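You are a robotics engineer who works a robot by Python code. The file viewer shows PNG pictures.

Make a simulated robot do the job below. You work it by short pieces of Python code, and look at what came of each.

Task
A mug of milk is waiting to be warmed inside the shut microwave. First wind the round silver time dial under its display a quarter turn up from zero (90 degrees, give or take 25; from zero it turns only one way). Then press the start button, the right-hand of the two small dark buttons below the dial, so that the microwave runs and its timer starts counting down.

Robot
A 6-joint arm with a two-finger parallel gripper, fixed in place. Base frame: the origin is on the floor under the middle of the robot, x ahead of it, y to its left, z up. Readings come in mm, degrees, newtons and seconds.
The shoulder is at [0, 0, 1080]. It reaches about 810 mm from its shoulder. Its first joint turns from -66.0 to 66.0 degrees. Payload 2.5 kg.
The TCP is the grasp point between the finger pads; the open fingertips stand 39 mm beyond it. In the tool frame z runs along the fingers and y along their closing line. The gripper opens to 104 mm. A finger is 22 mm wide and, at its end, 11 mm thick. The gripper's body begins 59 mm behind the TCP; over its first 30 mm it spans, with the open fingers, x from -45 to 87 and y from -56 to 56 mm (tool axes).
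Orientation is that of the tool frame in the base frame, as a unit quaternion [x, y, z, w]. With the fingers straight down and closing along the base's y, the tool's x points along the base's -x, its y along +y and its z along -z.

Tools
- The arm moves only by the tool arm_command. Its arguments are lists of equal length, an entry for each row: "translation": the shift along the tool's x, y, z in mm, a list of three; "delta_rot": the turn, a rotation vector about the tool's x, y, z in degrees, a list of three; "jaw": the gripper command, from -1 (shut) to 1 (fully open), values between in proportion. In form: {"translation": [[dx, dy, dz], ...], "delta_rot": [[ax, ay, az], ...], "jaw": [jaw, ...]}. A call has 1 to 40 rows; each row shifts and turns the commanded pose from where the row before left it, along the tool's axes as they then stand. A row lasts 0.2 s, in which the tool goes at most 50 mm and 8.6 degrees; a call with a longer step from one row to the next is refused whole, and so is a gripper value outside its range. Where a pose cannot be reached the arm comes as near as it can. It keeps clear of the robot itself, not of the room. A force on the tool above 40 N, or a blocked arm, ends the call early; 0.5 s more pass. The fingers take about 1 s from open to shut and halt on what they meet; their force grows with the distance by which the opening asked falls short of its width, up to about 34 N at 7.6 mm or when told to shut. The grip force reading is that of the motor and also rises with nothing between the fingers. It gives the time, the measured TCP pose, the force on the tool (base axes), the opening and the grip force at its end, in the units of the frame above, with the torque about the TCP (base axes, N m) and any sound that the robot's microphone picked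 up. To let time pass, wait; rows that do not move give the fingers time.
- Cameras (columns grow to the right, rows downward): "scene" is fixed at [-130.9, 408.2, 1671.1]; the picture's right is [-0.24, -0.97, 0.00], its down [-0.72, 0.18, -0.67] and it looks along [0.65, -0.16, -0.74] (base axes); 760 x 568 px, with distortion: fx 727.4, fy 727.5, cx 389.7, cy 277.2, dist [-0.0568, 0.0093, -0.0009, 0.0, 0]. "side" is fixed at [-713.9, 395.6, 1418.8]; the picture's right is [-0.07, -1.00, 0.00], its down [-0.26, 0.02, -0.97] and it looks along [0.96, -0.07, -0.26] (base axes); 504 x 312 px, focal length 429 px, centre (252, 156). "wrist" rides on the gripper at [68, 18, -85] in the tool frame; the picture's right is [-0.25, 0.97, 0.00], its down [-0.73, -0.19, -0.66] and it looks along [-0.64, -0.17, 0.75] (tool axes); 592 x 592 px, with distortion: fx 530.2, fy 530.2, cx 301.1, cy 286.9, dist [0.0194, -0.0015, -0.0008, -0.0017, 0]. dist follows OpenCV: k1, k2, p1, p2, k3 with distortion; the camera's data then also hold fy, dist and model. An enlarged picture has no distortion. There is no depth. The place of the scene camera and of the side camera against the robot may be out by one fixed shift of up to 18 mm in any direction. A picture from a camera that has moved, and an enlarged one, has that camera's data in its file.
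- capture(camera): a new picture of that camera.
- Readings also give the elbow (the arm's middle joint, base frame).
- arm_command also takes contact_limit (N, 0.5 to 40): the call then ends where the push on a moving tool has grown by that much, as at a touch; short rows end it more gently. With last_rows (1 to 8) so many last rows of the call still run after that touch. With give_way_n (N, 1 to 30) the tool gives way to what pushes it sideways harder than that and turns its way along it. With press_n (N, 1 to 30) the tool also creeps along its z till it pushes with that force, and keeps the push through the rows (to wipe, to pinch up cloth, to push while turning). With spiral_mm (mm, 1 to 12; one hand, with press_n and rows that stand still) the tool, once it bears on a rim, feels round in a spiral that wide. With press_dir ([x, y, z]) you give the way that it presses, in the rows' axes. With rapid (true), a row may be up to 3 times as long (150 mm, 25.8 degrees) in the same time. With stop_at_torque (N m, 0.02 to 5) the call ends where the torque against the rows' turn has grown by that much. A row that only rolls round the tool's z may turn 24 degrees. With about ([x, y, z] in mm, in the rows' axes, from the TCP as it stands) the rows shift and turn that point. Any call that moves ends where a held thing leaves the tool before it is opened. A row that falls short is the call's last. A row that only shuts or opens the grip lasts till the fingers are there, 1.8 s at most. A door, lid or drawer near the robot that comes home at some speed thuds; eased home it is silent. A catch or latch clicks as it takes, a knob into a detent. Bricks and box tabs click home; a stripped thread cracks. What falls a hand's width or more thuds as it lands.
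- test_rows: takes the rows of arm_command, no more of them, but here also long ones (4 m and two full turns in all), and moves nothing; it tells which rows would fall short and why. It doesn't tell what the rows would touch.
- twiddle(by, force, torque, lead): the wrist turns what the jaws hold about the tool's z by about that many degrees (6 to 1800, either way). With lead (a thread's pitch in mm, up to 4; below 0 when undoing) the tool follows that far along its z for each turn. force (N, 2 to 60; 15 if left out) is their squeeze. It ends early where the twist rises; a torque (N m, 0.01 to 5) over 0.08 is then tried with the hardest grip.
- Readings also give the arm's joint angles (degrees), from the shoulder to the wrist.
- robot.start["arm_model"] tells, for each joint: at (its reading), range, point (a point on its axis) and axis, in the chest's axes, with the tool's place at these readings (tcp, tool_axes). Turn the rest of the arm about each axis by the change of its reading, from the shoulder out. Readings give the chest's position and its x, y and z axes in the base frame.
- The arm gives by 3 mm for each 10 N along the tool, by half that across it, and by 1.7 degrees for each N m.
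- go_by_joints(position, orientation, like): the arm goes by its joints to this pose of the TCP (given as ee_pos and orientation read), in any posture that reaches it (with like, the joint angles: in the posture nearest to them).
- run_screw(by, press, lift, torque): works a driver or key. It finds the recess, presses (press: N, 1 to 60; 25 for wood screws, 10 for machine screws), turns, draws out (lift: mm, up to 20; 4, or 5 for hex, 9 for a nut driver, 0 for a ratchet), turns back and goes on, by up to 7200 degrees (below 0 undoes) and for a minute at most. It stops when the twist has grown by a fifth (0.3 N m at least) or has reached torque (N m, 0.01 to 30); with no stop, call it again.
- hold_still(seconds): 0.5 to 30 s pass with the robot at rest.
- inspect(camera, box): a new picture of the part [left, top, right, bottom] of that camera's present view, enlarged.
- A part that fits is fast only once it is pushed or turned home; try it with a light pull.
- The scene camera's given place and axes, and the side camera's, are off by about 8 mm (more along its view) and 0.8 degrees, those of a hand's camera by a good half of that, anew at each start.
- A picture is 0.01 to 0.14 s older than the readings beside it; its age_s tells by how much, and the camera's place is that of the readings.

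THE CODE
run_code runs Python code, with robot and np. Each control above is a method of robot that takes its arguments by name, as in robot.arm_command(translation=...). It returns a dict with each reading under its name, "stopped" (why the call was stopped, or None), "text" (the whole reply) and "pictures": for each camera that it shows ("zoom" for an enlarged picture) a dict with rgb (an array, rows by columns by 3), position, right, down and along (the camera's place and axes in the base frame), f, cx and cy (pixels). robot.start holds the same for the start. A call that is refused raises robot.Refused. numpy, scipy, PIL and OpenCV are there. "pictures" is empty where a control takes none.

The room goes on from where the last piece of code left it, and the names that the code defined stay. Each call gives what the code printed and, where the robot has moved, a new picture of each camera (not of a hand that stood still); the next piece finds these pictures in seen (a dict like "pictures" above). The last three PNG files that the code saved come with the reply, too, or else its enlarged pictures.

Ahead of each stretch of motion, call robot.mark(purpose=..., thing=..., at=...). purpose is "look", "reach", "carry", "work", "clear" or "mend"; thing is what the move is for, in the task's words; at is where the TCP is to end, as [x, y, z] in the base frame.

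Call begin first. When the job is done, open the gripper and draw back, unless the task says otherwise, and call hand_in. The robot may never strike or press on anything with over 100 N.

Request:
begin()

```text
The code runs in /workdir/runs/start0.
clock: 0.0
ee_pos: [206.4, 259.6, 1251.7]
orientation: [0.0, 1.0, 0.001, -0.002]
force: [-1.3, -0.1, -0.1]
wrist_torque: [0.01, 0.03, -0.01]
opening: 104.2
finger_force: 0.0
joint angles: [-51.5, 6.7, 0.0, 77.2, -39.9, 118.4, 11.5]
elbow: [41.6, 50.5, 1404.2]
chest position: [-0.2, 0.0, 1079.8]
chest axes: [[1.0, -0.0004, 0.0], [0.0004, 1.0, 0.0], [0.0, 0.0, 1.0]]
at 0 s; pictures: scene, wrist, side
```

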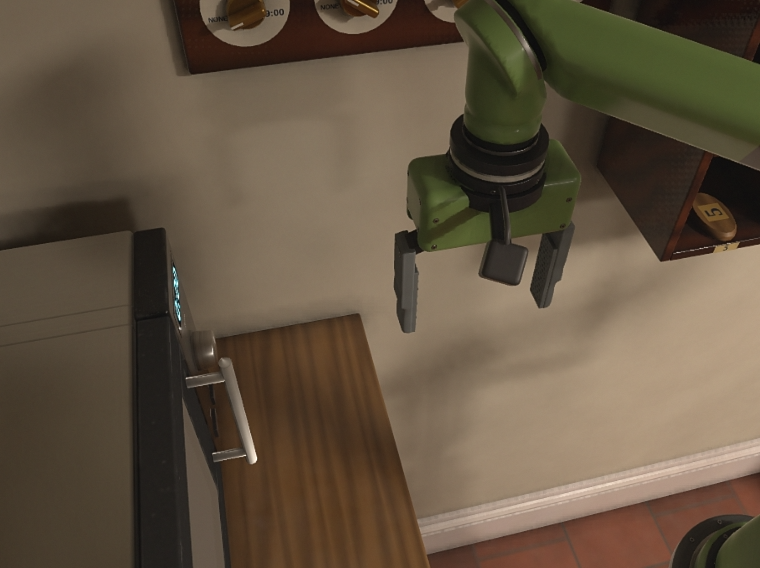

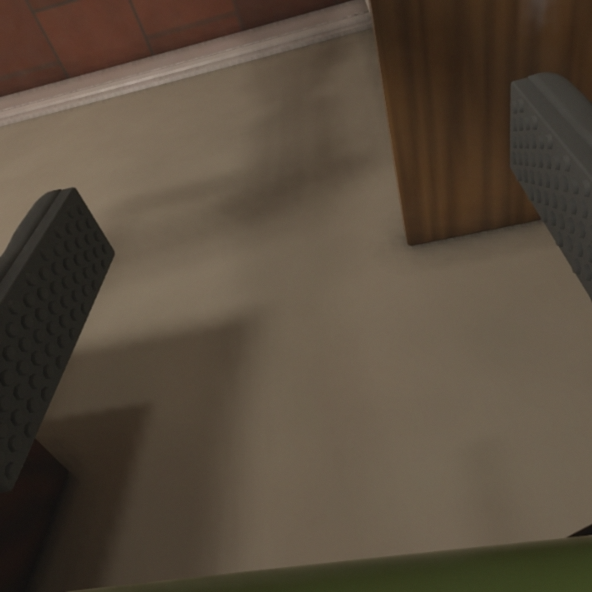

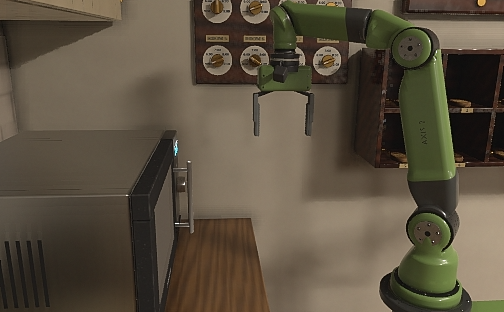

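```python
import json
from PIL import Image
for k,v in robot.start.items():
    if k!='pictures': print(k, v if k!='text' else '')
for c,p in robot.start['pictures'].items():
    print(c,{k:v for k,v in p.items() if k!='rgb'})
z1=robot.inspect(camera='scene',box=[140,230,290,480])
z2=robot.inspect(camera='side',box=[140,120,220,250])
for z in (z1,z2):
    print({k:v for k,v in z['pictures']['zoom'].items() if k!='rgb'}, z['pictures']['zoom']['rgb'].shape)
```

```text
stopped None
text 
clock 0.0
ee_pos [206.4, 259.6, 1251.7]
orientation [0.0, 1.0, 0.001, -0.002]
force [-1.3, -0.1, -0.1]
wrist_torque [0.01, 0.03, -0.01]
opening 104.2
finger_force 0.0
joint angles [-51.5, 6.7, 0.0, 77.2, -39.9, 118.4, 11.5]
elbow [41.6, 50.5, 1404.2]
chest position [-0.2, 0.0, 1079.8]
chest axes [[1.0, -0.0004, 0.0], [0.0004, 1.0, 0.0], [0.0, 0.0, 1.0]]
arm_model {'at': [-51.48, 6.72, 0.0, 77.2, -39.87, 118.42, 11.54], 'range': [[-64.0, 64.0], [-84.0, 118.0], [0.0, 0.0], [2.0, 147.0], [-164.0, 164.0], [-164.0, 164.0], [-172.0, 172.0]], 'point': [[0.0, 0.0, -115.0], [0.0, 0.0, 0.0], [7.2, 9.1, 98.3], [41.0, 51.5, 324.5], [92.7, 116.4, 360.9], [206.4, 259.3, 380.3], [206.2, 259.3, 316.3]], 'axis': [[0.0, 0.0, -1.0], [-0.7824, 0.6228, 0.0], [0.0, 0.0, 0.0], [-0.7824, 0.6228, 0.0], [0.6193, 0.778, 0.106], [-0.1736, 0.849, -0.499], [-0.0023, 0.0009, -1.0]], 'slides': [False, False, False, False, False, False, False], 'tcp': [205.9, 259.5, 171.9], 'tool_axes': [[-1.0, 0.0009, 0.0023], [0.0009, 1.0, 0.0009], [-0.0023, 0.0009, -1.0]]}
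scene {'position': array([-130.9,  408.2, 1671.1]), 'right': array([-0.2395, -0.9709,  0.    ]), 'down': array([-0.7228,  0.1783, -0.6676]), 'along': array([ 0.6482, -0.1599, -0.7445]), 'f': 727.4, 'cx': 389.7, 'cy': 277.2, 'fy': 727.5, 'dist': array([-0.0568,  0.0093, -0.0009,  0.    ,  0.    ]), 'model': 'radial', 'age_s': 0.065}
wrist {'position': array([ 137.9,  274.7, 1337.1]), 'right': array([ 0.2545,  0.9671, -0.0017]), 'down': array([ 0.7314, -0.1913,  0.6546]), 'along': array([ 0.6327, -0.1678, -0.756 ]), 'f': 530.2, 'cx': 301.1, 'cy': 286.9, 'fy': 530.2, 'dist': array([ 0.0194, -0.0015, -0.0008, -0.0017,  0.    ]), 'model': 'radial', 'age_s': 0.048}
side {'position': array([-713.9,  395.6, 1418.8]), 'right': array([-0.0728, -0.9973,  0.    ]), 'down': array([-0.258 ,  0.0188, -0.966 ]), 'along': array([ 0.9634, -0.0703, -0.2587]), 'f': 428.6, 'cx': 252.0, 'cy': 156.0, 'age_s': 0.101}
{'position': array([-130.9,  408.2, 1671.1]), 'right': array([-0.2395, -0.9709,  0.    ]), 'down': array([-0.7228,  0.1783, -0.6676]), 'along': array([ 0.6482, -0.1599, -0.7445]), 'f': 1636.2, 'cx': 776.3, 'cy': 106.5, 'age_s': 0.065} (568, 760, 3)
{'position': array([-713.9,  395.6, 1418.8]), 'right': array([-0.0728, -0.9973,  0.    ]), 'down': array([-0.258 ,  0.0188, -0.966 ]), 'along': array([ 0.9634, -0.0703, -0.2587]), 'f': 1028.7, 'cx': 424.8, 'cy': 86.4, 'age_s': 0.101} (312, 504, 3)
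at 0 s; pictures: 002_zoom.png, 003_zoom.png
```

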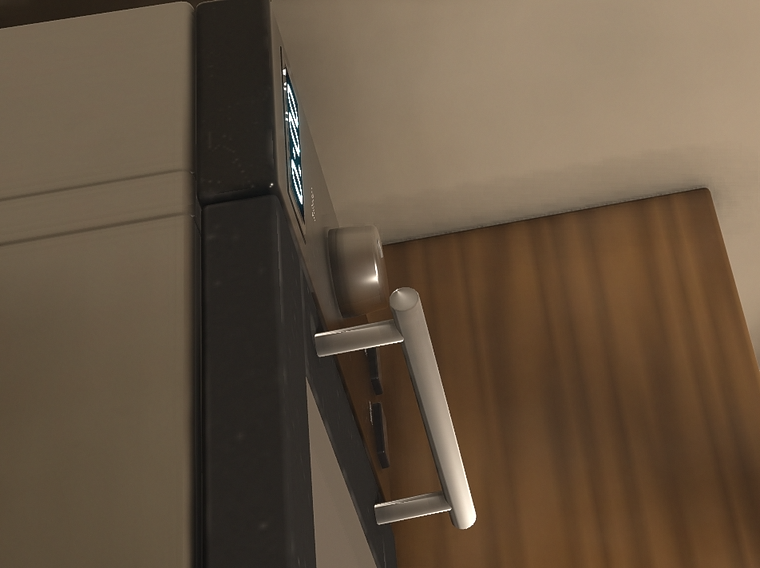

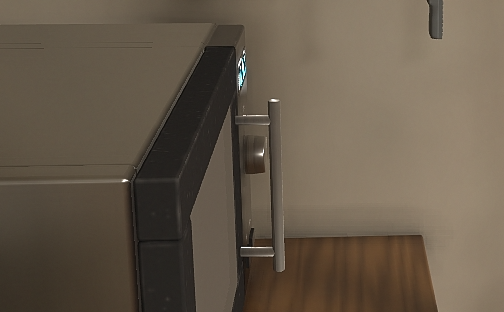

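```python
import cv2
from scipy.spatial.transform import Rotation as Rot
def ray(p,u,v):
    if 'dist' in p and p.get('dist') is not None:
        K=np.array([[p['f'],0,p['cx']],[0,p.get('fy',p['f']),p['cy']],[0,0,1.]])
        x,y=cv2.undistortPoints(np.array([[[u,v]]],float),K,np.array(p['dist'],float))[0,0]
    else:
        x,y=(u-p['cx'])/p['f'],(v-p['cy'])/p['f']
    d=np.array(p['along'])+x*np.array(p['right'])+y*np.array(p['down'])
    return np.array(p['position'],float),d/np.linalg.norm(d)
def tri(*rays):
    A=np.zeros((3,3));b=np.zeros(3)
    for o,d in rays:
        M=np.eye(3)-np.outer(d,d);A+=M;b+=M@o
    X=np.linalg.solve(A,b)
    return X.round(1),[round(float(np.linalg.norm(np.cross(X-o,d))),1) for o,d in rays]
def proj(p,X):
    q=np.array(X,float)-p['position']
    x,y,z=q@p['right'],q@p['down'],q@p['along']
    if p.get('dist') is not None:
        K=np.array([[p['f'],0,p['cx']],[0,p.get('fy',p['f']),p['cy']],[0,0,1.]])
        return cv2.projectPoints(np.array([[x,y,z]]),np.zeros(3),np.zeros(3),K,np.array(p['dist'],float))[0][0,0]
    return np.array([p['cx']+p['f']*x/z,p['cy']+p['f']*y/z])
A=z1['pictures']['zoom'];B=z2['pictures']['zoom']
print('handle top',tri(ray(A,404,298),ray(B,274,101)))
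print('handle bottom',tri(ray(A,464,520),ray(B,279,269)))
print('dial face',tri(ray(A,381,268),ray(B,267,155)))
print('top far front corner',tri(ray(A,268,0),ray(B,244,26)))
print('table corner',tri(ray(A,708,188),ray(B,421,235)))
print('door top corner',tri(ray(A,277,192),ray(B,236,48)))
print('upper post base',tri(ray(A,316,345),ray(B,237,120)))
print('lower post base',tri(ray(A,376,515),ray(B,241,252)))
z3=robot.inspect(camera='scene',box=[165,320,265,450])
z4=robot.inspect(camera='side',box=[160,160,210,235])
z5=robot.inspect(camera='scene',box=[140,245,220,340])
```

```text
handle top (array([ 265.2,  466.6, 1143.8]), [5.9, 5.9])
handle bottom (array([264. , 468.3, 965.4]), [5.7, 5.7])
dial face (array([ 347.3,  483.2, 1060.4]), [5.4, 5.4])
top far front corner (array([ 394.8,  504.4, 1192.4]), [7.3, 7.3])
table corner (array([480.3, 306.4, 906.3]), [6.8, 6.8])
door top corner (array([ 289.5,  503.7, 1191.8]), [5.9, 5.9])
upper post base (array([ 264.9,  503.9, 1125. ]), [5.3, 5.3])
lower post base (array([265.5, 506. , 984.6]), [5.8, 5.8])
at 0 s; pictures: 004_zoom.png, 005_zoom.png, 006_zoom.png
```

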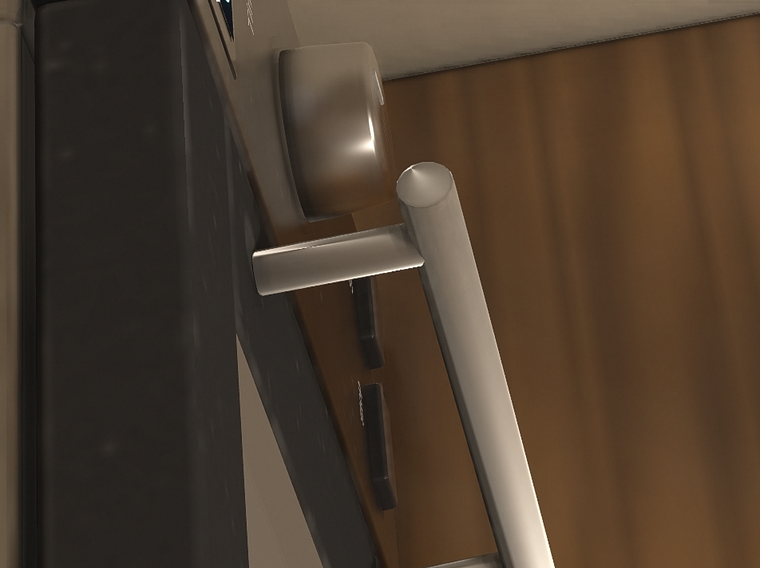

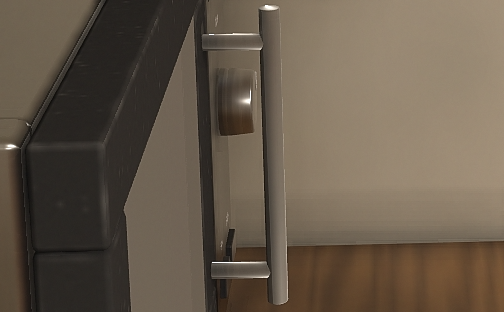

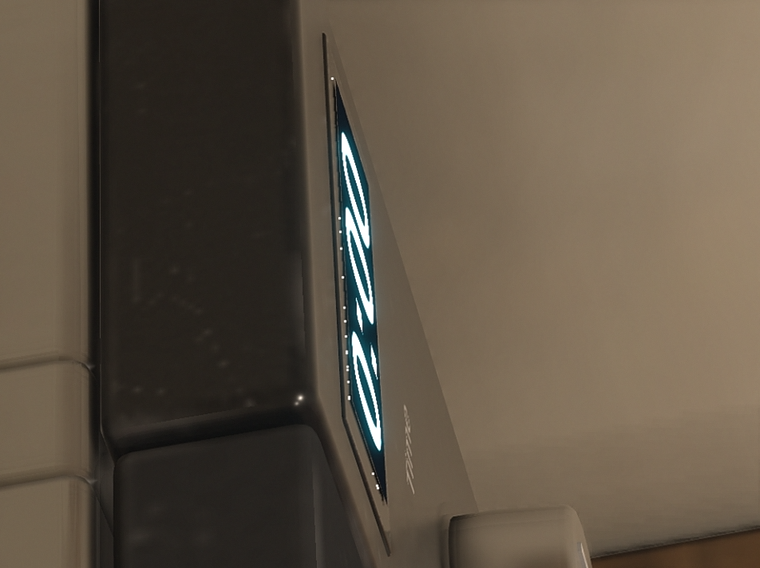

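```python
from scipy.optimize import least_squares
am=robot.start['arm_model']
def fk(q,full=False):
    R=np.eye(3);t=np.zeros(3);pts=[]
    for i in range(7):
        p=np.array(am['point'][i]);a=np.array(am['axis'][i])
        pts.append(R@p+t+[0,0,1080])
        if np.linalg.norm(a)<.5: continue
        Ri=Rot.from_rotvec(a/np.linalg.norm(a)*np.radians(q[i]-am['at'][i])).as_matrix()
        t=R@(p-Ri@p)+t;R=R@Ri
    P=R@np.array(am['tcp'])+t+[0,0,1080];M=R@np.array(am['tool_axes']).T
    return (P,M,np.array(pts)) if full else (P,M)
def ik(P,M,q0):
    idx=[0,1,3,4,5,6]
    def f(x):
        q=np.zeros(7);q[idx]=x;p,m=fk(q)
        return np.r_[p-P,200*Rot.from_matrix(m@M.T).as_rotvec()]
    r=least_squares(f,np.array(q0)[idx]);q=np.zeros(7);q[idx]=r.x
    return q,r.cost
def toolR(roll):
    # z along +y; roll 0: tool x to -X, tool y up; + is clockwise seen from the front
    M=np.array([[-1,0,0],[0,0,1],[0,1,0.]]).T
    return M@Rot.from_euler('z',roll,degrees=True).as_matrix()
def rows_from(poses,P0,M0):
    T=[];D=[]
    for P,M in poses:
        T.append((M0.T@(P-P0)).tolist());D.append(np.degrees(Rot.from_matrix(M0.T@M).as_rotvec()).tolist());P0,M0=P,M
    return T,D
def line(P0,M0,P1,M1,n,ease=True):
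    rv=Rot.from_matrix(M0.T@M1).as_rotvec();out=[]
    for i in range(1,n+1):
        s=i/n
        if ease: s=.5*s+.5*(3*s*s-2*s**3)
        out.append((P0+(P1-P0)*s,M0@Rot.from_rotvec(rv*s).as_matrix()))
    return out
P0=np.array(robot.start['ee_pos']);M0=Rot.from_quat(robot.start['orientation']).as_matrix()
np.set_printoptions(suppress=True,precision=1,linewidth=150)
q=robot.start['joint angles']
ps=line(P0,M0,np.array([343,390,1063.]),toolR(0),16)
for P,M in ps+line(*ps[-1],np.array([343,461,1063.]),toolR(0),2)+[(np.array([343,461,1063.]),toolR(r)) for r in (45,90)]+[(np.array([365,461,975.]),toolR(90))]:
    q,c=ik(P,M,q);pts=fk(q,True)[2]
    print(P,q,round(c,2),'elbow',pts[3],'w5',pts[5],'w6',pts[6])
T,D=rows_from(ps,P0,M0)
print(robot.test_rows(translation=T,delta_rot=D,jaw=[.3]*len(T))['text'])
S=robot.start['pictures']['scene'];Sd=robot.start['pictures']['side']
print('shelf corner',tri(ray(S,662,260),ray(Sd,376,168)))
print('shelf back corner',tri(ray(S,597,163),ray(Sd,355,150)))
print('board corner',tri(ray(S,190,73),ray(Sd,196,84)))
print('finger tip L',tri(ray(S,408,331),ray(Sd,257,135)),'R',tri(ray(S,541,306),ray(Sd,308,135)))
C=z3['pictures']['zoom'];E=z4['pictures']['zoom']
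print('start btn far top',tri(ray(C,368,270),ray(E,234,229)))
for nm,(u,v) in dict(b1=(378,365),b2a=(380,385),b2b=(394,505)).items():
    o,d=ray(C,u,v)
    for y in (498,500,502): print(nm,o+d*(y-o[1])/d[1])
```

```text
[ 211.4  264.4 1244.7] [-49.9   6.1   0.   79.6 -34.2 112.1  13.4] 0.0 elbow [  40.1   47.6 1405.2] w5 [ 212.3  251.9 1452.8] w6 [ 212.   255.7 1388.9]
[ 217.9  270.6 1235.9] [-48.    5.3   0.   82.8 -27.5 104.4  15.1] 0.0 elbow [  38.7   42.9 1406. ] w5 [ 218.7  242.8 1442.4] w6 [ 218.4  251.2 1379. ]
[ 225.5  277.8 1225.3] [-45.7   4.6   0.   86.6 -19.8  95.8  15.9] 0.0 elbow [  37.4   38.4 1406.7] w5 [ 226.3  232.1 1428.6] w6 [ 226.   246.1 1366.2]
[ 234.1  286.1 1213.4] [-43.2   4.1   0.   90.9 -11.2  86.6  15.2] 0.0 elbow [  37.    34.7 1407.2] w5 [ 234.8  220.4 1411.1] w6 [ 234.6  240.5 1350.4]
[ 243.6  295.1 1200.3] [-40.5   4.    0.   95.5  -1.4  77.4  12.6] 0.0 elbow [  38.2   32.6 1407.3] w5 [ 244.2  208.4 1389.8] w6 [ 244.   235.  1331.6]
[ 253.6  304.7 1186.5] [-37.7   4.5   0.  100.2   9.9  68.8   7.2] 0.0 elbow [  42.2   32.6 1406.8] w5 [ 254.2  196.7 1364.7] w6 [ 254.   229.8 1310. ]
[ 264.1  314.6 1172. ] [-35.1   5.9   0.  104.7  22.9  61.6  -1.4] 0.0 elbow [  50.    35.2 1405.4] w5 [ 264.6  186.2 1336.1] w6 [ 264.4  225.6 1285.7]
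[ 274.7  324.8 1157.3] [-32.8   8.2   0.  108.8  37.4  56.8 -13.6] 0.0 elbow [  62.4   40.2 1402.7] w5 [ 275.2  177.3 1304.5] w6 [ 275.   222.5 1259.3]
[ 285.3  335.  1142.7] [-30.8  11.6   0.  112.2  52.3  55.4 -28.4] 0.0 elbow [  79.8   47.6 1397.8] w5 [ 285.7  170.6 1270.7] w6 [ 285.5  221.  1231.4]
[ 295.8  344.9 1128.2] [-29.3  15.8   0.  114.6  65.4  57.5 -44. ] 0.0 elbow [ 101.4   57.  1390. ] w5 [ 296.1  166.4 1235.7] w6 [ 295.9  221.2 1202.7]
[ 305.8  354.5 1114.4] [-28.3  20.8   0.  116.   75.3  62.5 -58.1] 0.0 elbow [ 125.8   67.7 1378.7] w5 [ 306.1  164.8 1200.6] w6 [ 305.9  223.  1174.1]
[ 315.3  363.5 1101.3] [-27.7  26.2   0.  116.3  81.7  69.2 -70. ] 0.0 elbow [ 150.7   79.1 1364.1] w5 [ 315.4  165.6 1166.5] w6 [ 315.3  226.4 1146.5]
[ 323.9  371.8 1089.4] [-27.5  31.5   0.  115.7  85.2  76.4 -79.4] 0.0 elbow [ 173.9   90.3 1346.9] w5 [ 324.   168.3 1134.6] w6 [ 323.9  230.8 1120.8]
[ 331.5  379.  1078.8] [-27.5  36.6   0.  114.4  86.9  83.4 -86.7] 0.0 elbow [ 193.9  100.8 1328.7] w5 [ 331.6  172.4 1106.1] w6 [ 331.5  235.9 1097.7]
[ 338.   385.2 1070. ] [-27.7  40.9   0.  112.7  87.4  89.4 -92.2] 0.0 elbow [ 209.8  109.9 1311.4] w5 [ 338.   177.1 1081.9] w6 [ 337.9  241.  1078.2]
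[ 343.  390. 1063.] [-27.9  44.4   0.  110.9  87.4  94.2 -96.2] 0.0 elbow [ 221.3  117.1 1296.7] w5 [ 343.   181.6 1062.9] w6 [ 343.   245.6 1062.9]
[ 343.   425.5 1063. ] [-32.3  46.    0.  106.4  92.6  90.2 -92.8] 0.0 elbow [ 216.7  137.2 1289.4] w5 [ 343.   217.1 1062.9] w6 [ 343.   281.1 1062.9]
[ 343.  461. 1063.] [-36.4  48.    0.  101.1  97.3  85.8 -89.2] 0.0 elbow [ 212.3  156.3 1280.3] w5 [ 343.   252.6 1062.9] w6 [ 343.   316.6 1062.9]
[ 343.  461. 1063.] [-36.4  48.    0.  101.1  97.4  85.8 -44.2] 0.0 elbow [ 212.2  156.3 1280.4] w5 [ 343.   252.6 1062.9] w6 [ 342.9  316.6 1063. ]
[ 343.  461. 1063.] [-36.4  48.    0.  101.1  97.4  85.8   0.8] 0.0 elbow [ 212.2  156.3 1280.4] w5 [ 343.   252.6 1063. ] w6 [ 342.9  316.6 1063. ]
[365. 461. 975.] [-34.7  62.5   0.   92.6  95.2  90.8  -6. ] 0.0 elbow [ 251.   173.7 1208.3] w5 [365.  252.6 975. ] w6 [364.9 316.6 975. ]
every row is in reach
shelf corner (array([ 315. ,   -0.8, 1105.4]), [2.3, 2.3])
shelf back corner (array([ 473.2,    5. , 1113.5]), [3.0, 3.0])
board corner (array([ 472.4,  454.3, 1306.2]), [7.7, 7.7])
finger tip L (array([ 202.8,  314.5, 1220.7]), [3.3, 3.3]) R (array([ 202.7,  202.3, 1219.1]), [2.2, 2.2])
start btn far top (array([374.4, 502.6, 964.9]), [6.8, 6.8])
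b1 [357.2 498.  945.6]
b1 [368.1 500.  929.5]
b1 [379.  502.  913.3]
b2a [350.9 498.  945.6]
b2a [361.6 500.  929.4]
b2a [372.4 502.  913.2]
b2b [316.5 498.  941.1]
b2b [326.5 500.  924.9]
b2b [336.5 502.  908.6]
at 0 s; pictures: scene, wrist, side
```

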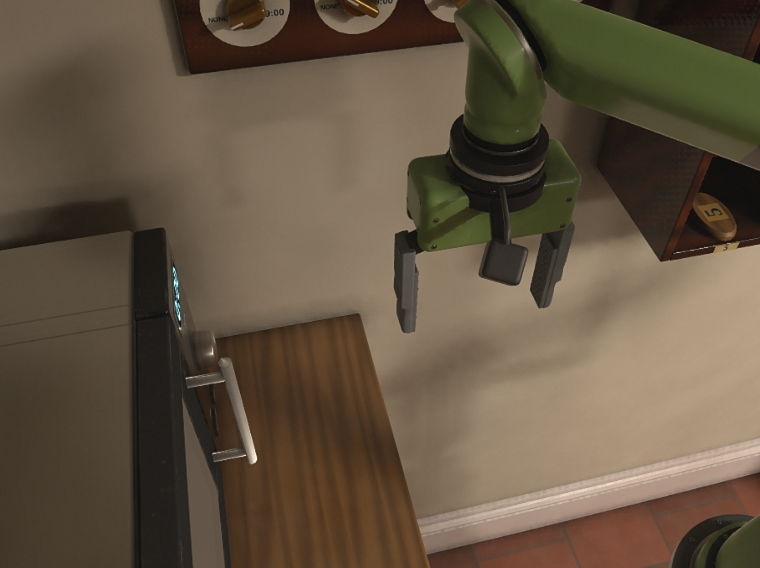

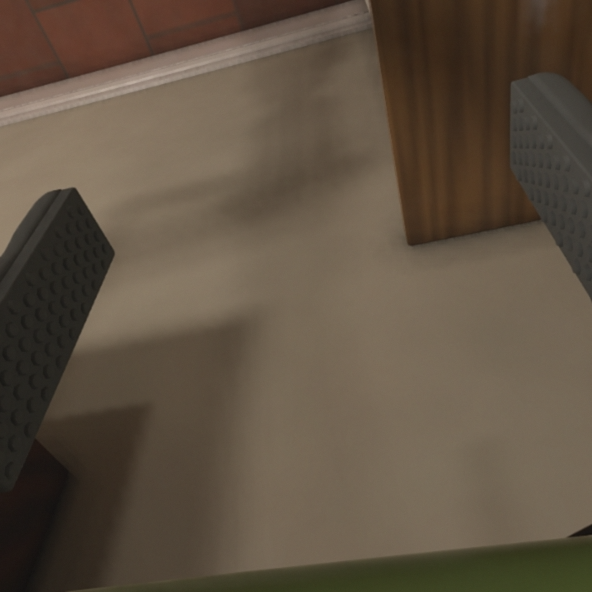

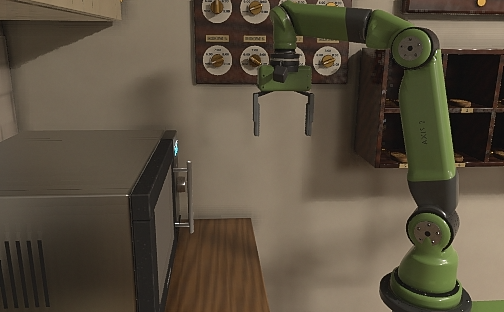

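```python
Pc,Mc=P0.copy(),M0.copy()
def go(poses,jaw,**kw):
    global Pc,Mc
    T,D=rows_from(poses,Pc,Mc)
    if np.isscalar(jaw): jaw=[jaw]*len(T)
    r=robot.arm_command(translation=T,delta_rot=D,jaw=[float(j) for j in jaw],**kw)
    print(r['text'])
    if r['stopped'] is None: Pc,Mc=poses[-1][0].copy(),poses[-1][1].copy()
    else: Pc,Mc=np.array(r['ee_pos']),Rot.from_quat(r['orientation']).as_matrix()
    return r
tgt=np.array([343,390,1056.])
robot.mark(purpose='reach',thing='time dial',at=tgt.tolist())
r1=go(line(Pc,Mc,tgt,toolR(0),15),np.linspace(1,.3,15))
```

```text
clock: 3.9
ee_pos: [343.2, 389.5, 1056.9]
orientation: [0.0, 0.706, 0.708, 0.002]
force: [0.1, -0.1, 0.5]
wrist_torque: [-0.02, 0.0, 0.0]
opening: 67.7
finger_force: 0.1
joint angles: [-27.8, 45.5, 0.0, 110.9, 87.3, 95.0, -97.7]
elbow: [225.7, 116.0, 1293.1]
joints allow a turn about the tool's z of: [270.0, -70.0]
chest position: [-0.2, 0.0, 1079.8]
chest axes: [[1.0, 0.0, 0.0], [0.0, 1.0, 0.0], [0.0, 0.0, 1.0]]
at 4 s; pictures: scene, wrist, side
```

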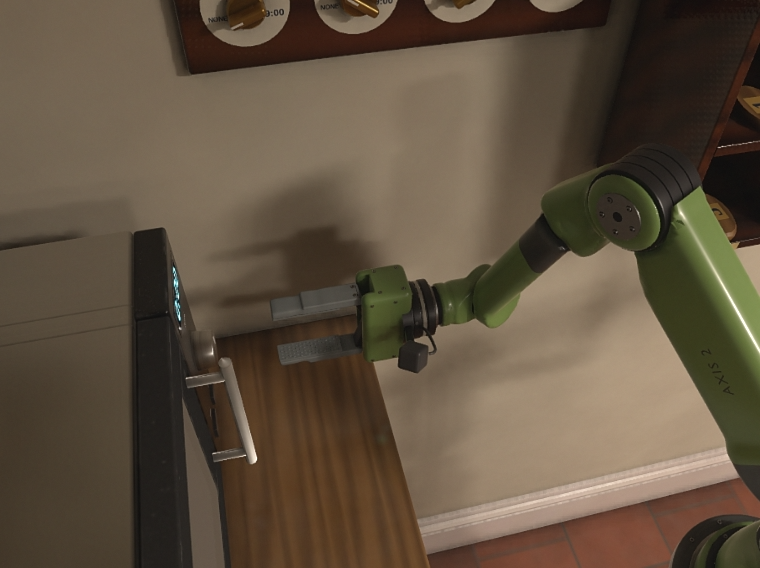

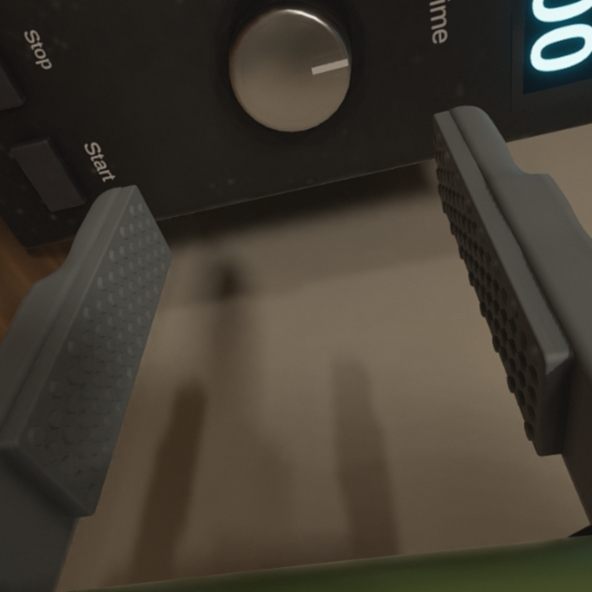

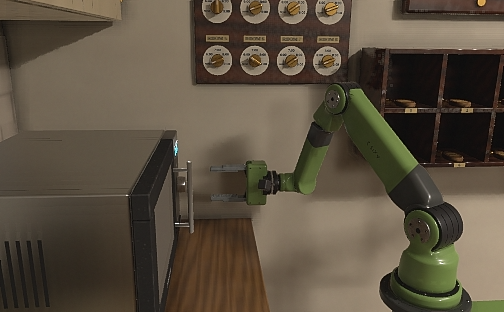

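```python
W1=seen['wrist'];S1=seen['scene'];Sd1=seen['side']
print({k:v for k,v in W1.items() if k!='rgb'})
w1=robot.inspect(camera='wrist',box=[210,0,370,160])['pictures']['zoom']
w2=robot.inspect(camera='wrist',box=[0,20,240,260])['pictures']['zoom']
s1=robot.inspect(camera='scene',box=[175,280,335,400])['pictures']['zoom']
for z in (w1,w2,s1): print(z['f'],z['cx'],z['cy'])
```

```text
{'position': array([ 275.4,  303.6, 1072.7]), 'right': array([ 0.2, -0. ,  1. ]), 'down': array([ 0.7, -0.7, -0.2]), 'along': array([ 0.6,  0.8, -0.2]), 'f': 530.2, 'cx': 301.1, 'cy': 286.9, 'fy': 530.2, 'dist': array([ 0., -0., -0., -0.,  0.]), 'model': 'radial', 'age_s': 0.035}
1965.7 336.5 1058.7
1315.4 741.1 657.8
3419.0 1016.6 -13.1
at 4 s; pictures: 011_zoom.png, 012_zoom.png, 013_zoom.png
```

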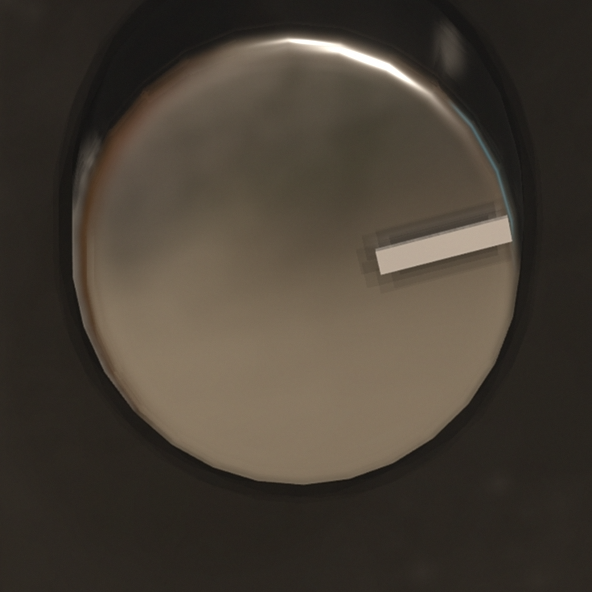

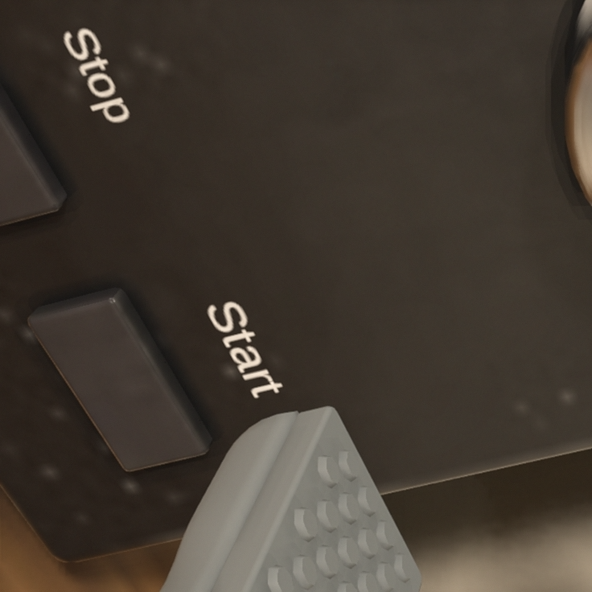

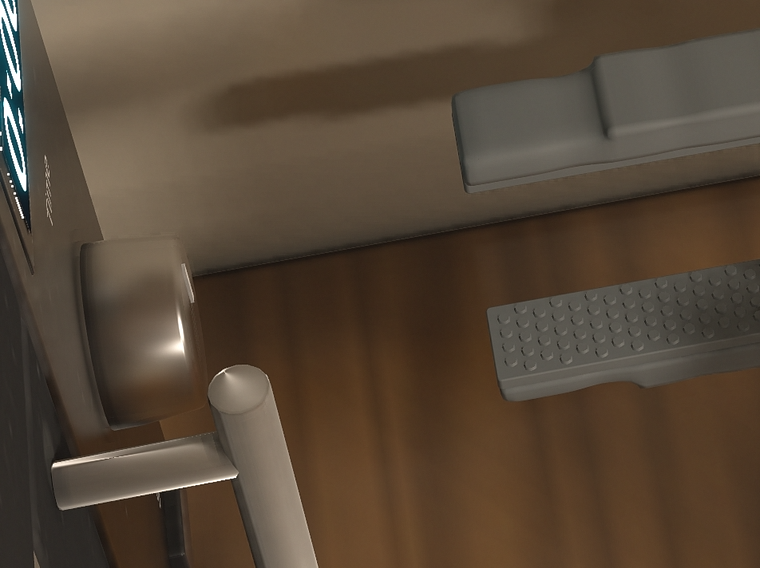

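```python
d1=robot.inspect(camera='side',box=[160,150,260,212])['pictures']['zoom']
d2=robot.inspect(camera='side',box=[160,195,260,257])['pictures']['zoom']
for z in (d1,d2): print(z['f'],z['cx'],z['cy'])
```

```text
2156.9 463.4 30.2
2156.9 463.4 -196.3
at 4 s; pictures: 014_zoom.png, 015_zoom.png
```

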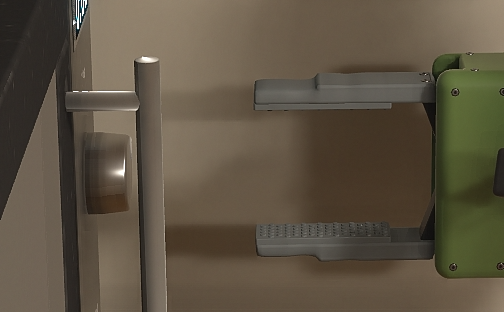

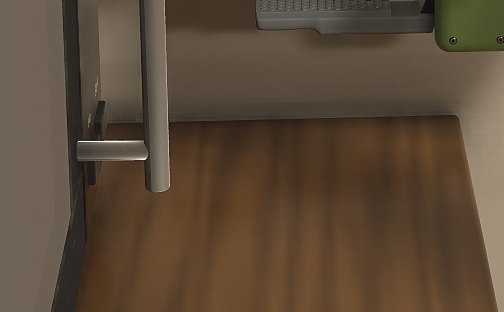

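```python
Pm=np.array(r1['ee_pos']);Mm=Rot.from_quat(r1['orientation']).as_matrix()
h=67.7/2
tip=lambda x,y:Pm+Mm@np.array([x,y,39.])
lf,ln,un=tip(-11,-h),tip(11,-h),tip(11,h)
print('scene',[(proj(s1,X),uv) for X,uv in ((lf,(488,309)),(ln,(499,381)),(un,(466,191)))])
print('side',[(proj(d1,X),uv) for X,uv in ((lf,(256,224)),(ln,(257,239)),(un,(254,109)))])
print('wrist',proj(W1,lf),proj(W1,ln),proj(W1,un),proj(W1,tip(-11,h)))
def off(p,pairs):
    e=[]
    for X,uv in pairs:
        o,d=ray(p,*uv);e.append((X-o)-d*((X-o)@d))
    return np.mean(e,0)
oS=off(s1,((lf,(488,309)),(ln,(499,381)),(un,(466,191))));oD=off(d1,((lf,(256,224)),(ln,(257,239)),(un,(254,109))))
print(oS,oD)
def R2(p,u,v,o):
    a,d=ray(p,u,v);return a+o,d
print('dial face centre',tri(R2(s1,195,322,oS),R2(d1,129,173,oD),ray(w1,303,272)))
print('  fixed only',tri(R2(s1,195,322,oS),R2(d1,129,173,oD)))
print('mark outer',tri(R2(s1,185,264,oS),ray(w1,510,229)))
print('mark inner',tri(R2(s1,193,302,oS),ray(w1,379,262)))
def onY(r,y): o,d=r;return o+d*(y-o[1])/d[1]
for y in (480,483,486):
    pts=[onY(ray(w1,*uv),y) for uv in ((303,484),(519,270),(82,280),(295,48),(510,229),(379,262))]
    print(y,*pts)
print('start far top',tri(R2(d2,105,101,oD),ray(w2,209,447)))
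print('start near bottom',tri(R2(C,381,367,oS),ray(w2,28,322)))
print('start near top',tri(R2(C,374,338,oS),ray(w2,115,297)))
print('stop far top',tri(R2(C,381,387,oS),ray(w2,62,205)))
for y in (498,501,504):
    print(y,*[onY(ray(w2,*uv),y) for uv in ((209,447),(128,470),(28,322),(115,297),(62,205),(62,560))])
print('table corner',tri(R2(d2,458,116,oD),R2(A,708,188,oS),ray(robot.start['pictures']['wrist'],410,244)))
```

```text
scene [(array([430.7, 354.8]), (488, 309)), (array([442.9, 431.5]), (499, 381)), (array([404.2, 250.8]), (466, 191))]
side [(array([252.1, 234.9]), (256, 224)), (array([251., 250.]), (257, 239)), (array([248. , 124.2]), (254, 109))]
wrist [201.1 234.3] [169.5 167.2] [431.5 102.8] [439.3 181.7]
[-7.1 14.8 -5.4] [-2.1  2.8 -5.9]
dial face centre (array([ 339.6,  492.1, 1055.6]), [0.9, 1.7, 2.0])
  fixed only (array([ 338.7,  491.9, 1057.5]), [0.7, 0.7])
mark outer (array([ 340.2,  490.4, 1074.3]), [1.3, 1.3])
mark inner (array([ 339.9,  490.9, 1061.7]), [0.9, 0.9])
480 [ 353.7  480.  1049.9] [ 339.2  480.  1073.6] [ 330.3  480.  1036. ] [ 316.9  480.  1059.2] [ 335.5  480.  1073.5] [ 335.4  480.  1061.8]
483 [ 355.   483.  1049.6] [ 340.3  483.  1073.6] [ 331.3  483.  1035.4] [ 317.6  483.  1058.9] [ 336.5  483.  1073.5] [ 336.4  483.  1061.6]
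486 [ 356.3  486.  1049.2] [ 341.3  486.  1073.6] [ 332.2  486.  1034.7] [ 318.3  486.  1058.7] [ 337.6  486.  1073.5] [ 337.4  486.  1061.4]
start far top (array([377. , 510.7, 952.3]), [4.9, 4.9])
start near bottom (array([350.1, 512.4, 931.3]), [4.3, 4.3])
start near top (array([349.1, 511.6, 948.2]), [3.6, 3.6])
stop far top (array([332.6, 510.7, 949.4]), [3.7, 3.7])
498 [370.1 498.  954.7] [370.8 498.  938.7] [341.9 498.  938.5] [341.5 498.  954.3] [326.3 498.  954.8] [385.1 498.  916.4]
501 [371.6 501.  952.9] [372.3 501.  936.6] [342.9 501.  936.4] [342.6 501.  952.5] [327.1 501.  953. ] [386.8 501.  913.9]
504 [373.1 504.  951. ] [373.7 504.  934.6] [343.9 504.  934.3] [343.6 504.  950.6] [327.9 504.  951.1] [388.5 504.  911.5]
table corner (array([480.2, 309.2, 895.5]), [5.6, 4.5, 9.2])
at 4 s; pictures: none, as the robot has not moved
```

```python
W0=robot.start['pictures']['wrist']
def crop(p,box,s=6):
    im=Image.fromarray(p['rgb']).crop(box);im=im.resize((im.width*s,im.height*s),Image.BICUBIC)
    a=np.clip((np.array(im)/255.)**.6*255*1.2,0,255).astype(np.uint8);return Image.fromarray(a)
boxes=[(W0,(40,170,140,270)),(W0,(480,70,580,190)),(W1,(95,170,195,270)),(W1,(410,95,510,215))]
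out=Image.new('RGB',(1000,1200))
for i,(p,b) in enumerate(boxes): out.paste(crop(p,b,5),((i%2)*500,(i//2)*600))
out.save('tips.png')
for y in (-52.1,52.1):
    for x in (11,-11): print(x,y,proj(W0,P0+M0@np.array([x,y,39.])))
```

```text
11 -52.1 [112.5 186.5]
-11 -52.1 [149.  250.5]
11 52.1 [518.6  87. ]
-11 52.1 [517.8 169.4]
at 4 s; pictures: tips.png
```

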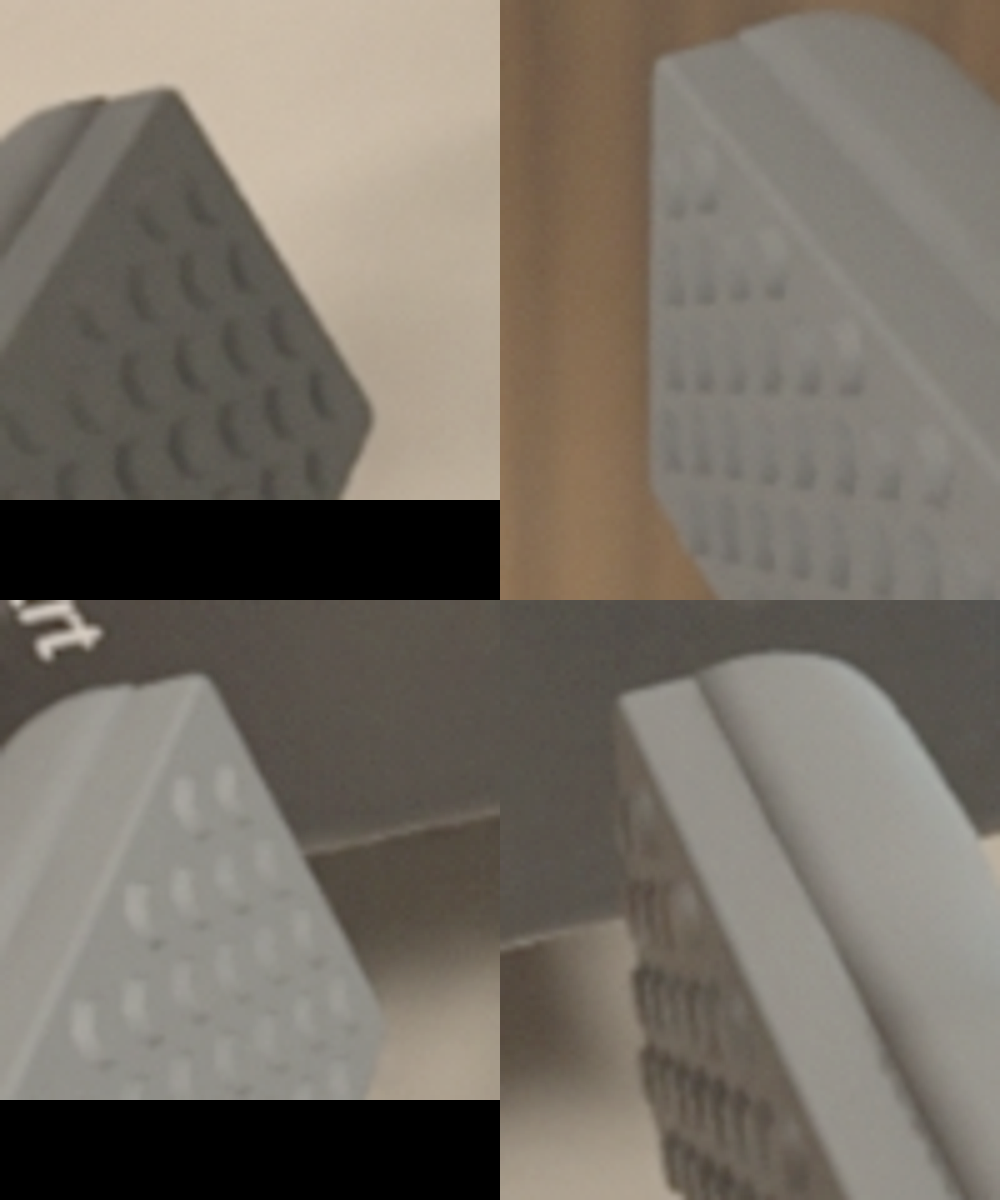

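```python
g1=robot.inspect(camera='scene',box=[260,255,440,390])['pictures']['zoom']
g2=robot.inspect(camera='side',box=[200,150,305,215])['pictures']['zoom']
out=Image.new('RGB',(1200,1000))
out.paste(crop(S,(385,140,585,340),5),(0,0))
out.save('startgrip.png')
crop(Sd,(245,55,325,145),10).save('startside.png')
o2=Image.new('RGB',(760,880));o2.paste(Image.fromarray(g1['rgb']),(0,0));o2.paste(Image.fromarray(g2['rgb']),(0,568));o2.save('nowgrip.png')
for y in (-52.1,52.1):
    for x in (11,-11):
        X=P0+M0@np.array([x,y,39.]);print(x,y,(proj(S,X)-[385,140])*5,(proj(Sd,X)-[245,55])*10)
```

```text
11 -52.1 [747.3 900.3] [621.8 832.9]
-11 -52.1 [698.4 799.3] [602.5 811.9]
11 52.1 [ 122.7 1025.1] [149.8 839.5]
-11 52.1 [ 87.4 918. ] [140.9 818.3]
at 4 s; pictures: startgrip.png, startside.png, nowgrip.png
```

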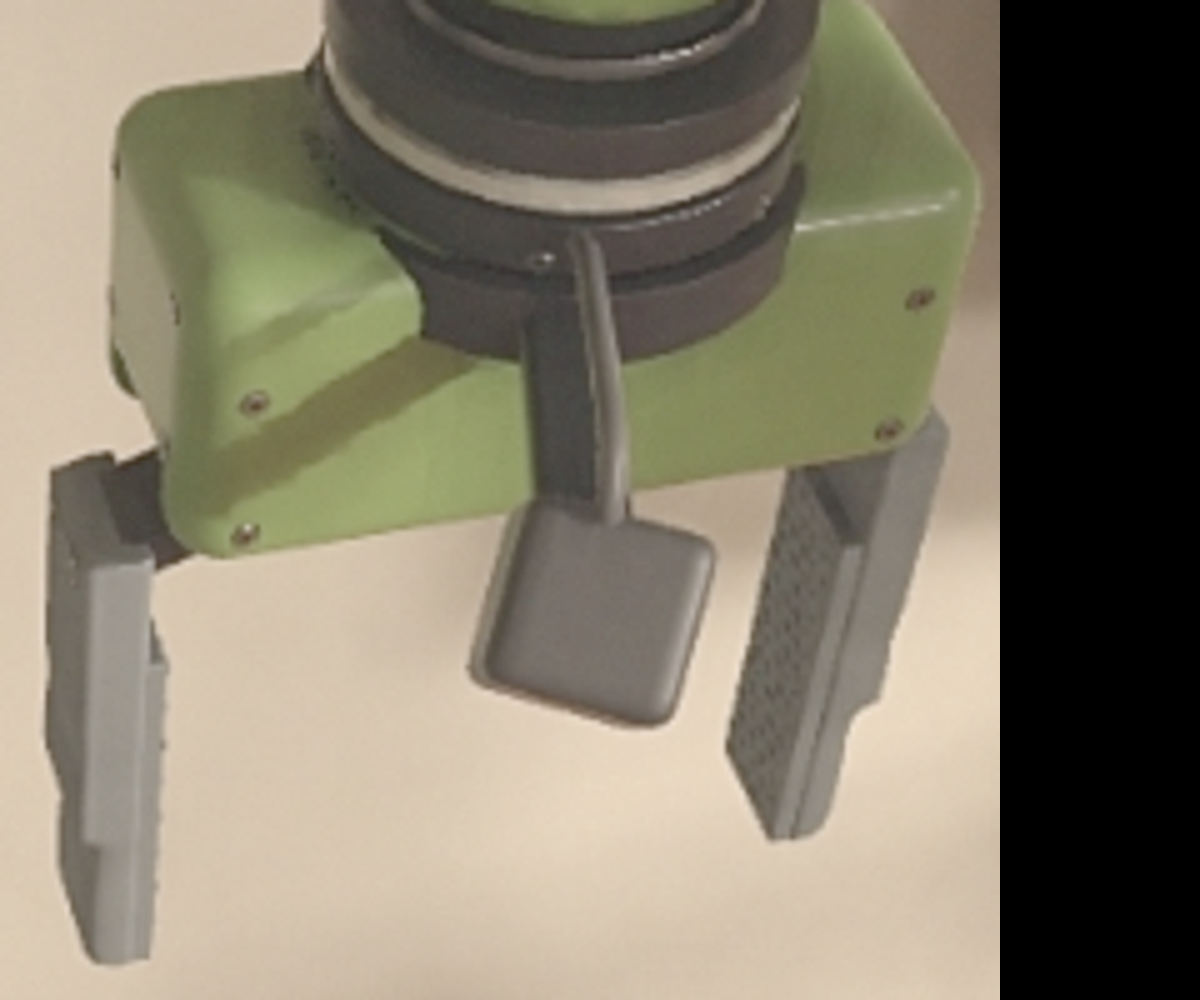

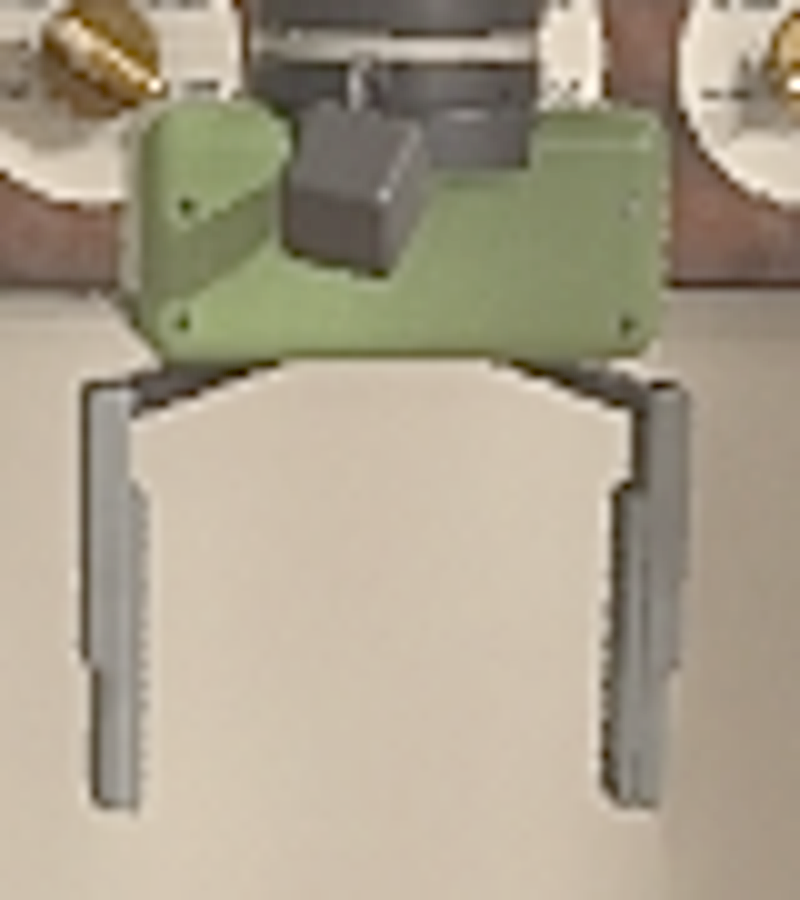

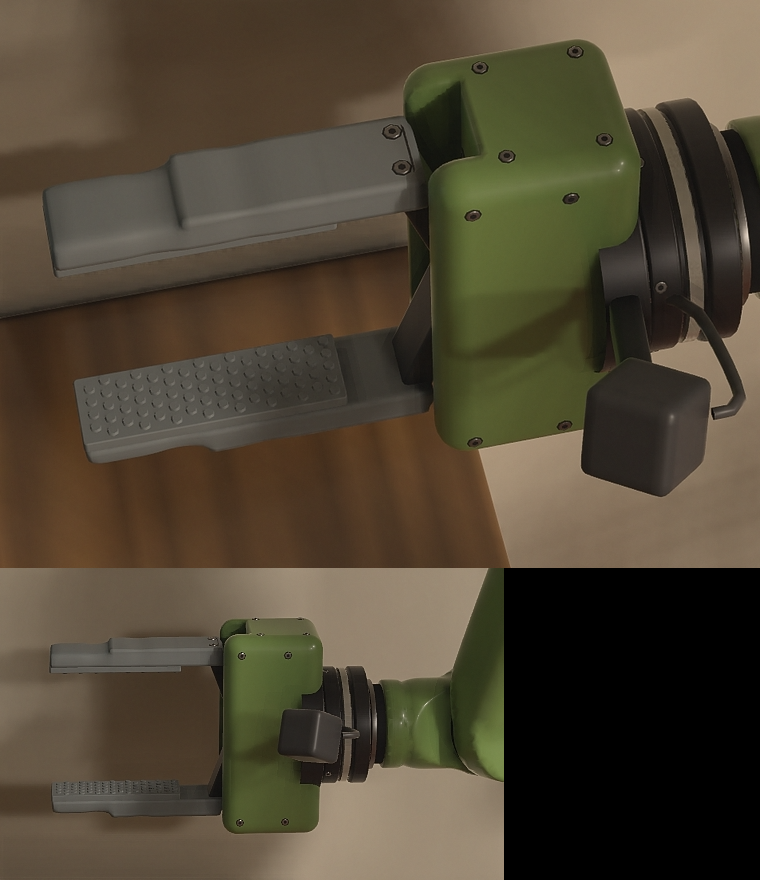

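```python
cs=lambda x,y:(385+(x+.5)/5-.5,140+(y+.5)/5-.5)
cd=lambda x,y:(245+(x+.5)/10-.5,55+(y+.5)/10-.5)
poses={0:(P0,M0),1:(Pm,Mm)}
# obs: (camera kind, picture, pose idx, point name, uv, sigma px)
obs=[]
def add(kind,p,k,sig,**pts):
    for n,uv in pts.items(): obs.append((kind,p,k,n,uv,sig))
add('S',S,0,.5,T_pb=cs(254,403),T_pf=cs(245,534),T_mb=cs(920,298),T_mf=cs(888,431))
add('S',S,0,.8,F_pn=cs(150,958),F_mn=cs(772,840),F_mf=cs(726,750))
add('D',Sd,0,.4,T_pb=cd(186,205),T_pf=cd(182,322),T_mb=cd(630,207),T_mf=cd(627,324))
add('D',Sd,0,.6,F_pn=cd(137,810),F_mn=cd(618,808))
add('S',g1,1,2,T_pf=(473,215),T_pb=(571,199),T_mf=(475,442),T_mb=(565,425),F_mf=(74,380),F_mn=(84,444),F_pn=(56,277))
add('D',g2,1,1.5,T_pf=(242,88),T_pb=(288,87),T_mf=(240,254),T_mb=(285,254),F_pn=(50,104),F_mn=(53,228),F_mf=(52,214))
add('W',W0,0,1.5,F_mn=(75,187),F_mf=(115,253),F_pn=(511,82),F_pf=(510,167))
add('W',W1,1,1.5,F_mn=(136,185),F_mf=(171.5,253),F_pn=(433.5,114))
add('W',W0,0,1.5,tab=(410,244));add('S',A,0,2,tab=(708,188));add('D',d2,1,2,tab=(458,116))
add('S',s1,1,3,mo=(185,264),mi=(193,302));add('W',w1,1,3,mo=(510,229),mi=(379,262))
add('S',s1,1,6,dc=(195,322));add('D',d1,1,2,dc=(129,173));add('W',w1,1,6,dc=(303,272))
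add('D',d2,1,2,sft=(105,101));add('W',w2,1,4,sft=(209,447),snb=(28,322),snt=(115,297),pft=(62,205))
add('S',C,0,4,snb=(381,367),snt=(374,338),pft=(381,387))
add('S',A,0,2,ht=(404,298),ub=(316,345),lb=(376,515));add('D',d1,1,2,ht=(147,60),ub=(66,101));add('D',d2,1,2,lb=(77,151))
wp=dict(tab=[480,309,896],mo=[340,490,1074],mi=[340,490,1061],dc=[340,490,1055],sft=[375,508,950],snb=[346,508,932],snt=[346,508,948],pft=[330,508,950],ht=[262,470,1138],ub=[262,510,1120],lb=[262,510,980])
tp=dict(T_pb=[30,45,-90],T_pf=[30,45,-67],T_mb=[30,-45,-90],T_mf=[30,-45,-67])
opn={0:104.2,1:67.7}
def corr(kind,p,k,c):
    q=dict(p);B_=np.array([p['right'],p['down'],p['along']]).T
    q['position']=np.array(p['position'])+B_@c[:3]
    B2=B_@Rot.from_rotvec(np.radians(c[3:])).as_matrix()
    q['right'],q['down'],q['along']=B2.T;return q
def unpack(x):
    cam=dict(S=x[:6],D=x[6:12],W=x[12:18]);i=20
    pts={}
    for n in list(wp)+list(tp): pts[n]=x[i:i+3];i+=3
    return cam,x[18],x[19],pts
def res(x):
    cam,tz,pad,pts=unpack(x);r=[]
    for kind,p,k,n,uv,sig in obs:
        Pk,Mk=poses[k]
        if n.startswith('F_'):
            X=Pk+Mk@np.array([11 if n[3]=='n' else -11,(1 if n[2]=='p' else -1)*(opn[k]/2+pad),39 if k==0 else tz])
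        elif n.startswith('T_'): X=Pk+Mk@pts[n]
        else: X=pts[n]
        r+=list((proj(corr(kind,p,k,cam[kind]),X)-uv)/sig)
    for kk,(a,b) in dict(S=(9,.6),D=(9,.6),W=(3.5,.35)).items():
        r+=list(cam[kk][:3]/a)+list(cam[kk][3:]/b)
    r.append((pad-.7)/.7)
    return np.array(r)
x0=np.r_[np.zeros(18),34,.7,np.ravel(list(wp.values())+list(tp.values()))].astype(float)
sol=least_squares(res,x0);cam,tz,pad,pts=unpack(sol.x)
sd=np.sqrt(np.diag(np.linalg.inv(sol.jac.T@sol.jac)));_,tzs,_,ptsd=unpack(sd)
np.set_printoptions(precision=2)
print(sol.cost,len(sol.fun),cam,tz,tzs,pad)
for n in pts: print(n,pts[n],ptsd[n])
w1c=corr('W',w1,1,cam['W']);w2c=corr('W',w2,1,cam['W'])
print(*[onY(ray(w1c,*uv),pts['dc'][1]) for uv in ((303,484),(519,270),(82,280),(295,48))])
print(*[onY(ray(w2c,*uv),pts['snt'][1]) for uv in ((209,447),(128,470),(28,322),(115,297),(62,205))],onY(ray(w2c,62,560),pts['snt'][1]+4))
```

```text
43.990977723127955 135 {'S': array([-5.84, 10.71, -9.06,  0.11,  0.1 , -0.15]), 'D': array([-7.13,  3.79,  2.53, -0.13,  0.58, -0.05]), 'W': array([ 3.92, -1.08,  5.95,  0.1 ,  0.44, -0.14])} 31.518885838468577 0.4337532493987161 1.2512203314038521
tab [475.1  305.91 900.16] [2.99 1.13 2.77]
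mo [ 338.64  482.96 1077.71] [0.42 0.83 0.33]
mi [ 338.54  483.23 1066.04] [0.43 0.84 0.33]
dc [ 338.18  484.74 1058.97] [0.63 0.97 0.52]
sft [375.02 504.23 958.72] [1.1  1.31 1.02]
snb [346.91 504.5  942.39] [0.89 1.36 1.29]
snt [346.12 503.72 958.6 ] [0.85 1.32 1.16]
pft [330.71 503.21 959.19] [0.76 1.29 1.11]
ht [ 256.16  468.5  1140.39] [1.72 0.79 1.48]
ub [ 255.65  506.4  1121.56] [1.77 0.87 1.6 ]
lb [254.79 507.22 983.3 ] [1.8  0.96 1.87]
T_pb [ 24.42  46.17 -93.35] [0.66 0.62 0.48]
T_pf [ 24.17  46.21 -69.08] [0.65 0.58 0.46]
T_mb [ 24.85 -46.95 -92.73] [0.73 0.76 0.58]
T_mf [ 24.98 -46.84 -68.32] [0.71 0.72 0.57]
[ 357.42  484.74 1054.37] [ 342.86  484.74 1077.84] [ 334.25  484.74 1040.31] [ 320.75  484.74 1063.31]
[374.78 503.72 959.26] [375.51 503.72 943.34] [346.6  503.72 942.91] [346.2  503.72 958.67] [331.   503.72 959.03] [392.2  507.72 918.01]
at 4 s; pictures: none, as the robot has not moved
```

```python
tgt=np.array([338.6,473.5,1058.6])
robot.mark(purpose='reach',thing='time dial',at=tgt.tolist())
ps=[(np.array(p),toolR(0)) for p in ([341.5,406,1057],[339.6,428,1058],[338.6,448,1058.6],[338.6,462,1058.6],[338.6,470,1058.6],tgt)]
r2=go(ps,[.22,.14,.06,.04,.04,.04])
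d3=robot.inspect(camera='side',box=[160,150,260,212])['pictures']['zoom']
s3=robot.inspect(camera='scene',box=[170,295,290,385])['pictures']['zoom']
```

```text
clock: 5.3
ee_pos: [339.2, 473.1, 1059.6]
orientation: [-0.001, 0.709, 0.705, 0.001]
force: [-0.3, -0.1, -0.2]
wrist_torque: [0.01, -0.01, 0.0]
opening: 54.3
finger_force: 0.0
joint angles: [-38.0, 48.8, 0.0, 100.0, 99.3, 84.4, -88.9]
elbow: [210.0, 164.2, 1273.4]
joints allow a turn about the tool's z of: [260.0, -80.0]
chest position: [-0.2, 0.0, 1079.8]
chest axes: [[1.0, 0.0, 0.0], [0.0, 1.0, 0.0], [0.0, 0.0, 1.0]]
at 5 s; pictures: scene, wrist, side, 019_zoom.png, 020_zoom.png
```

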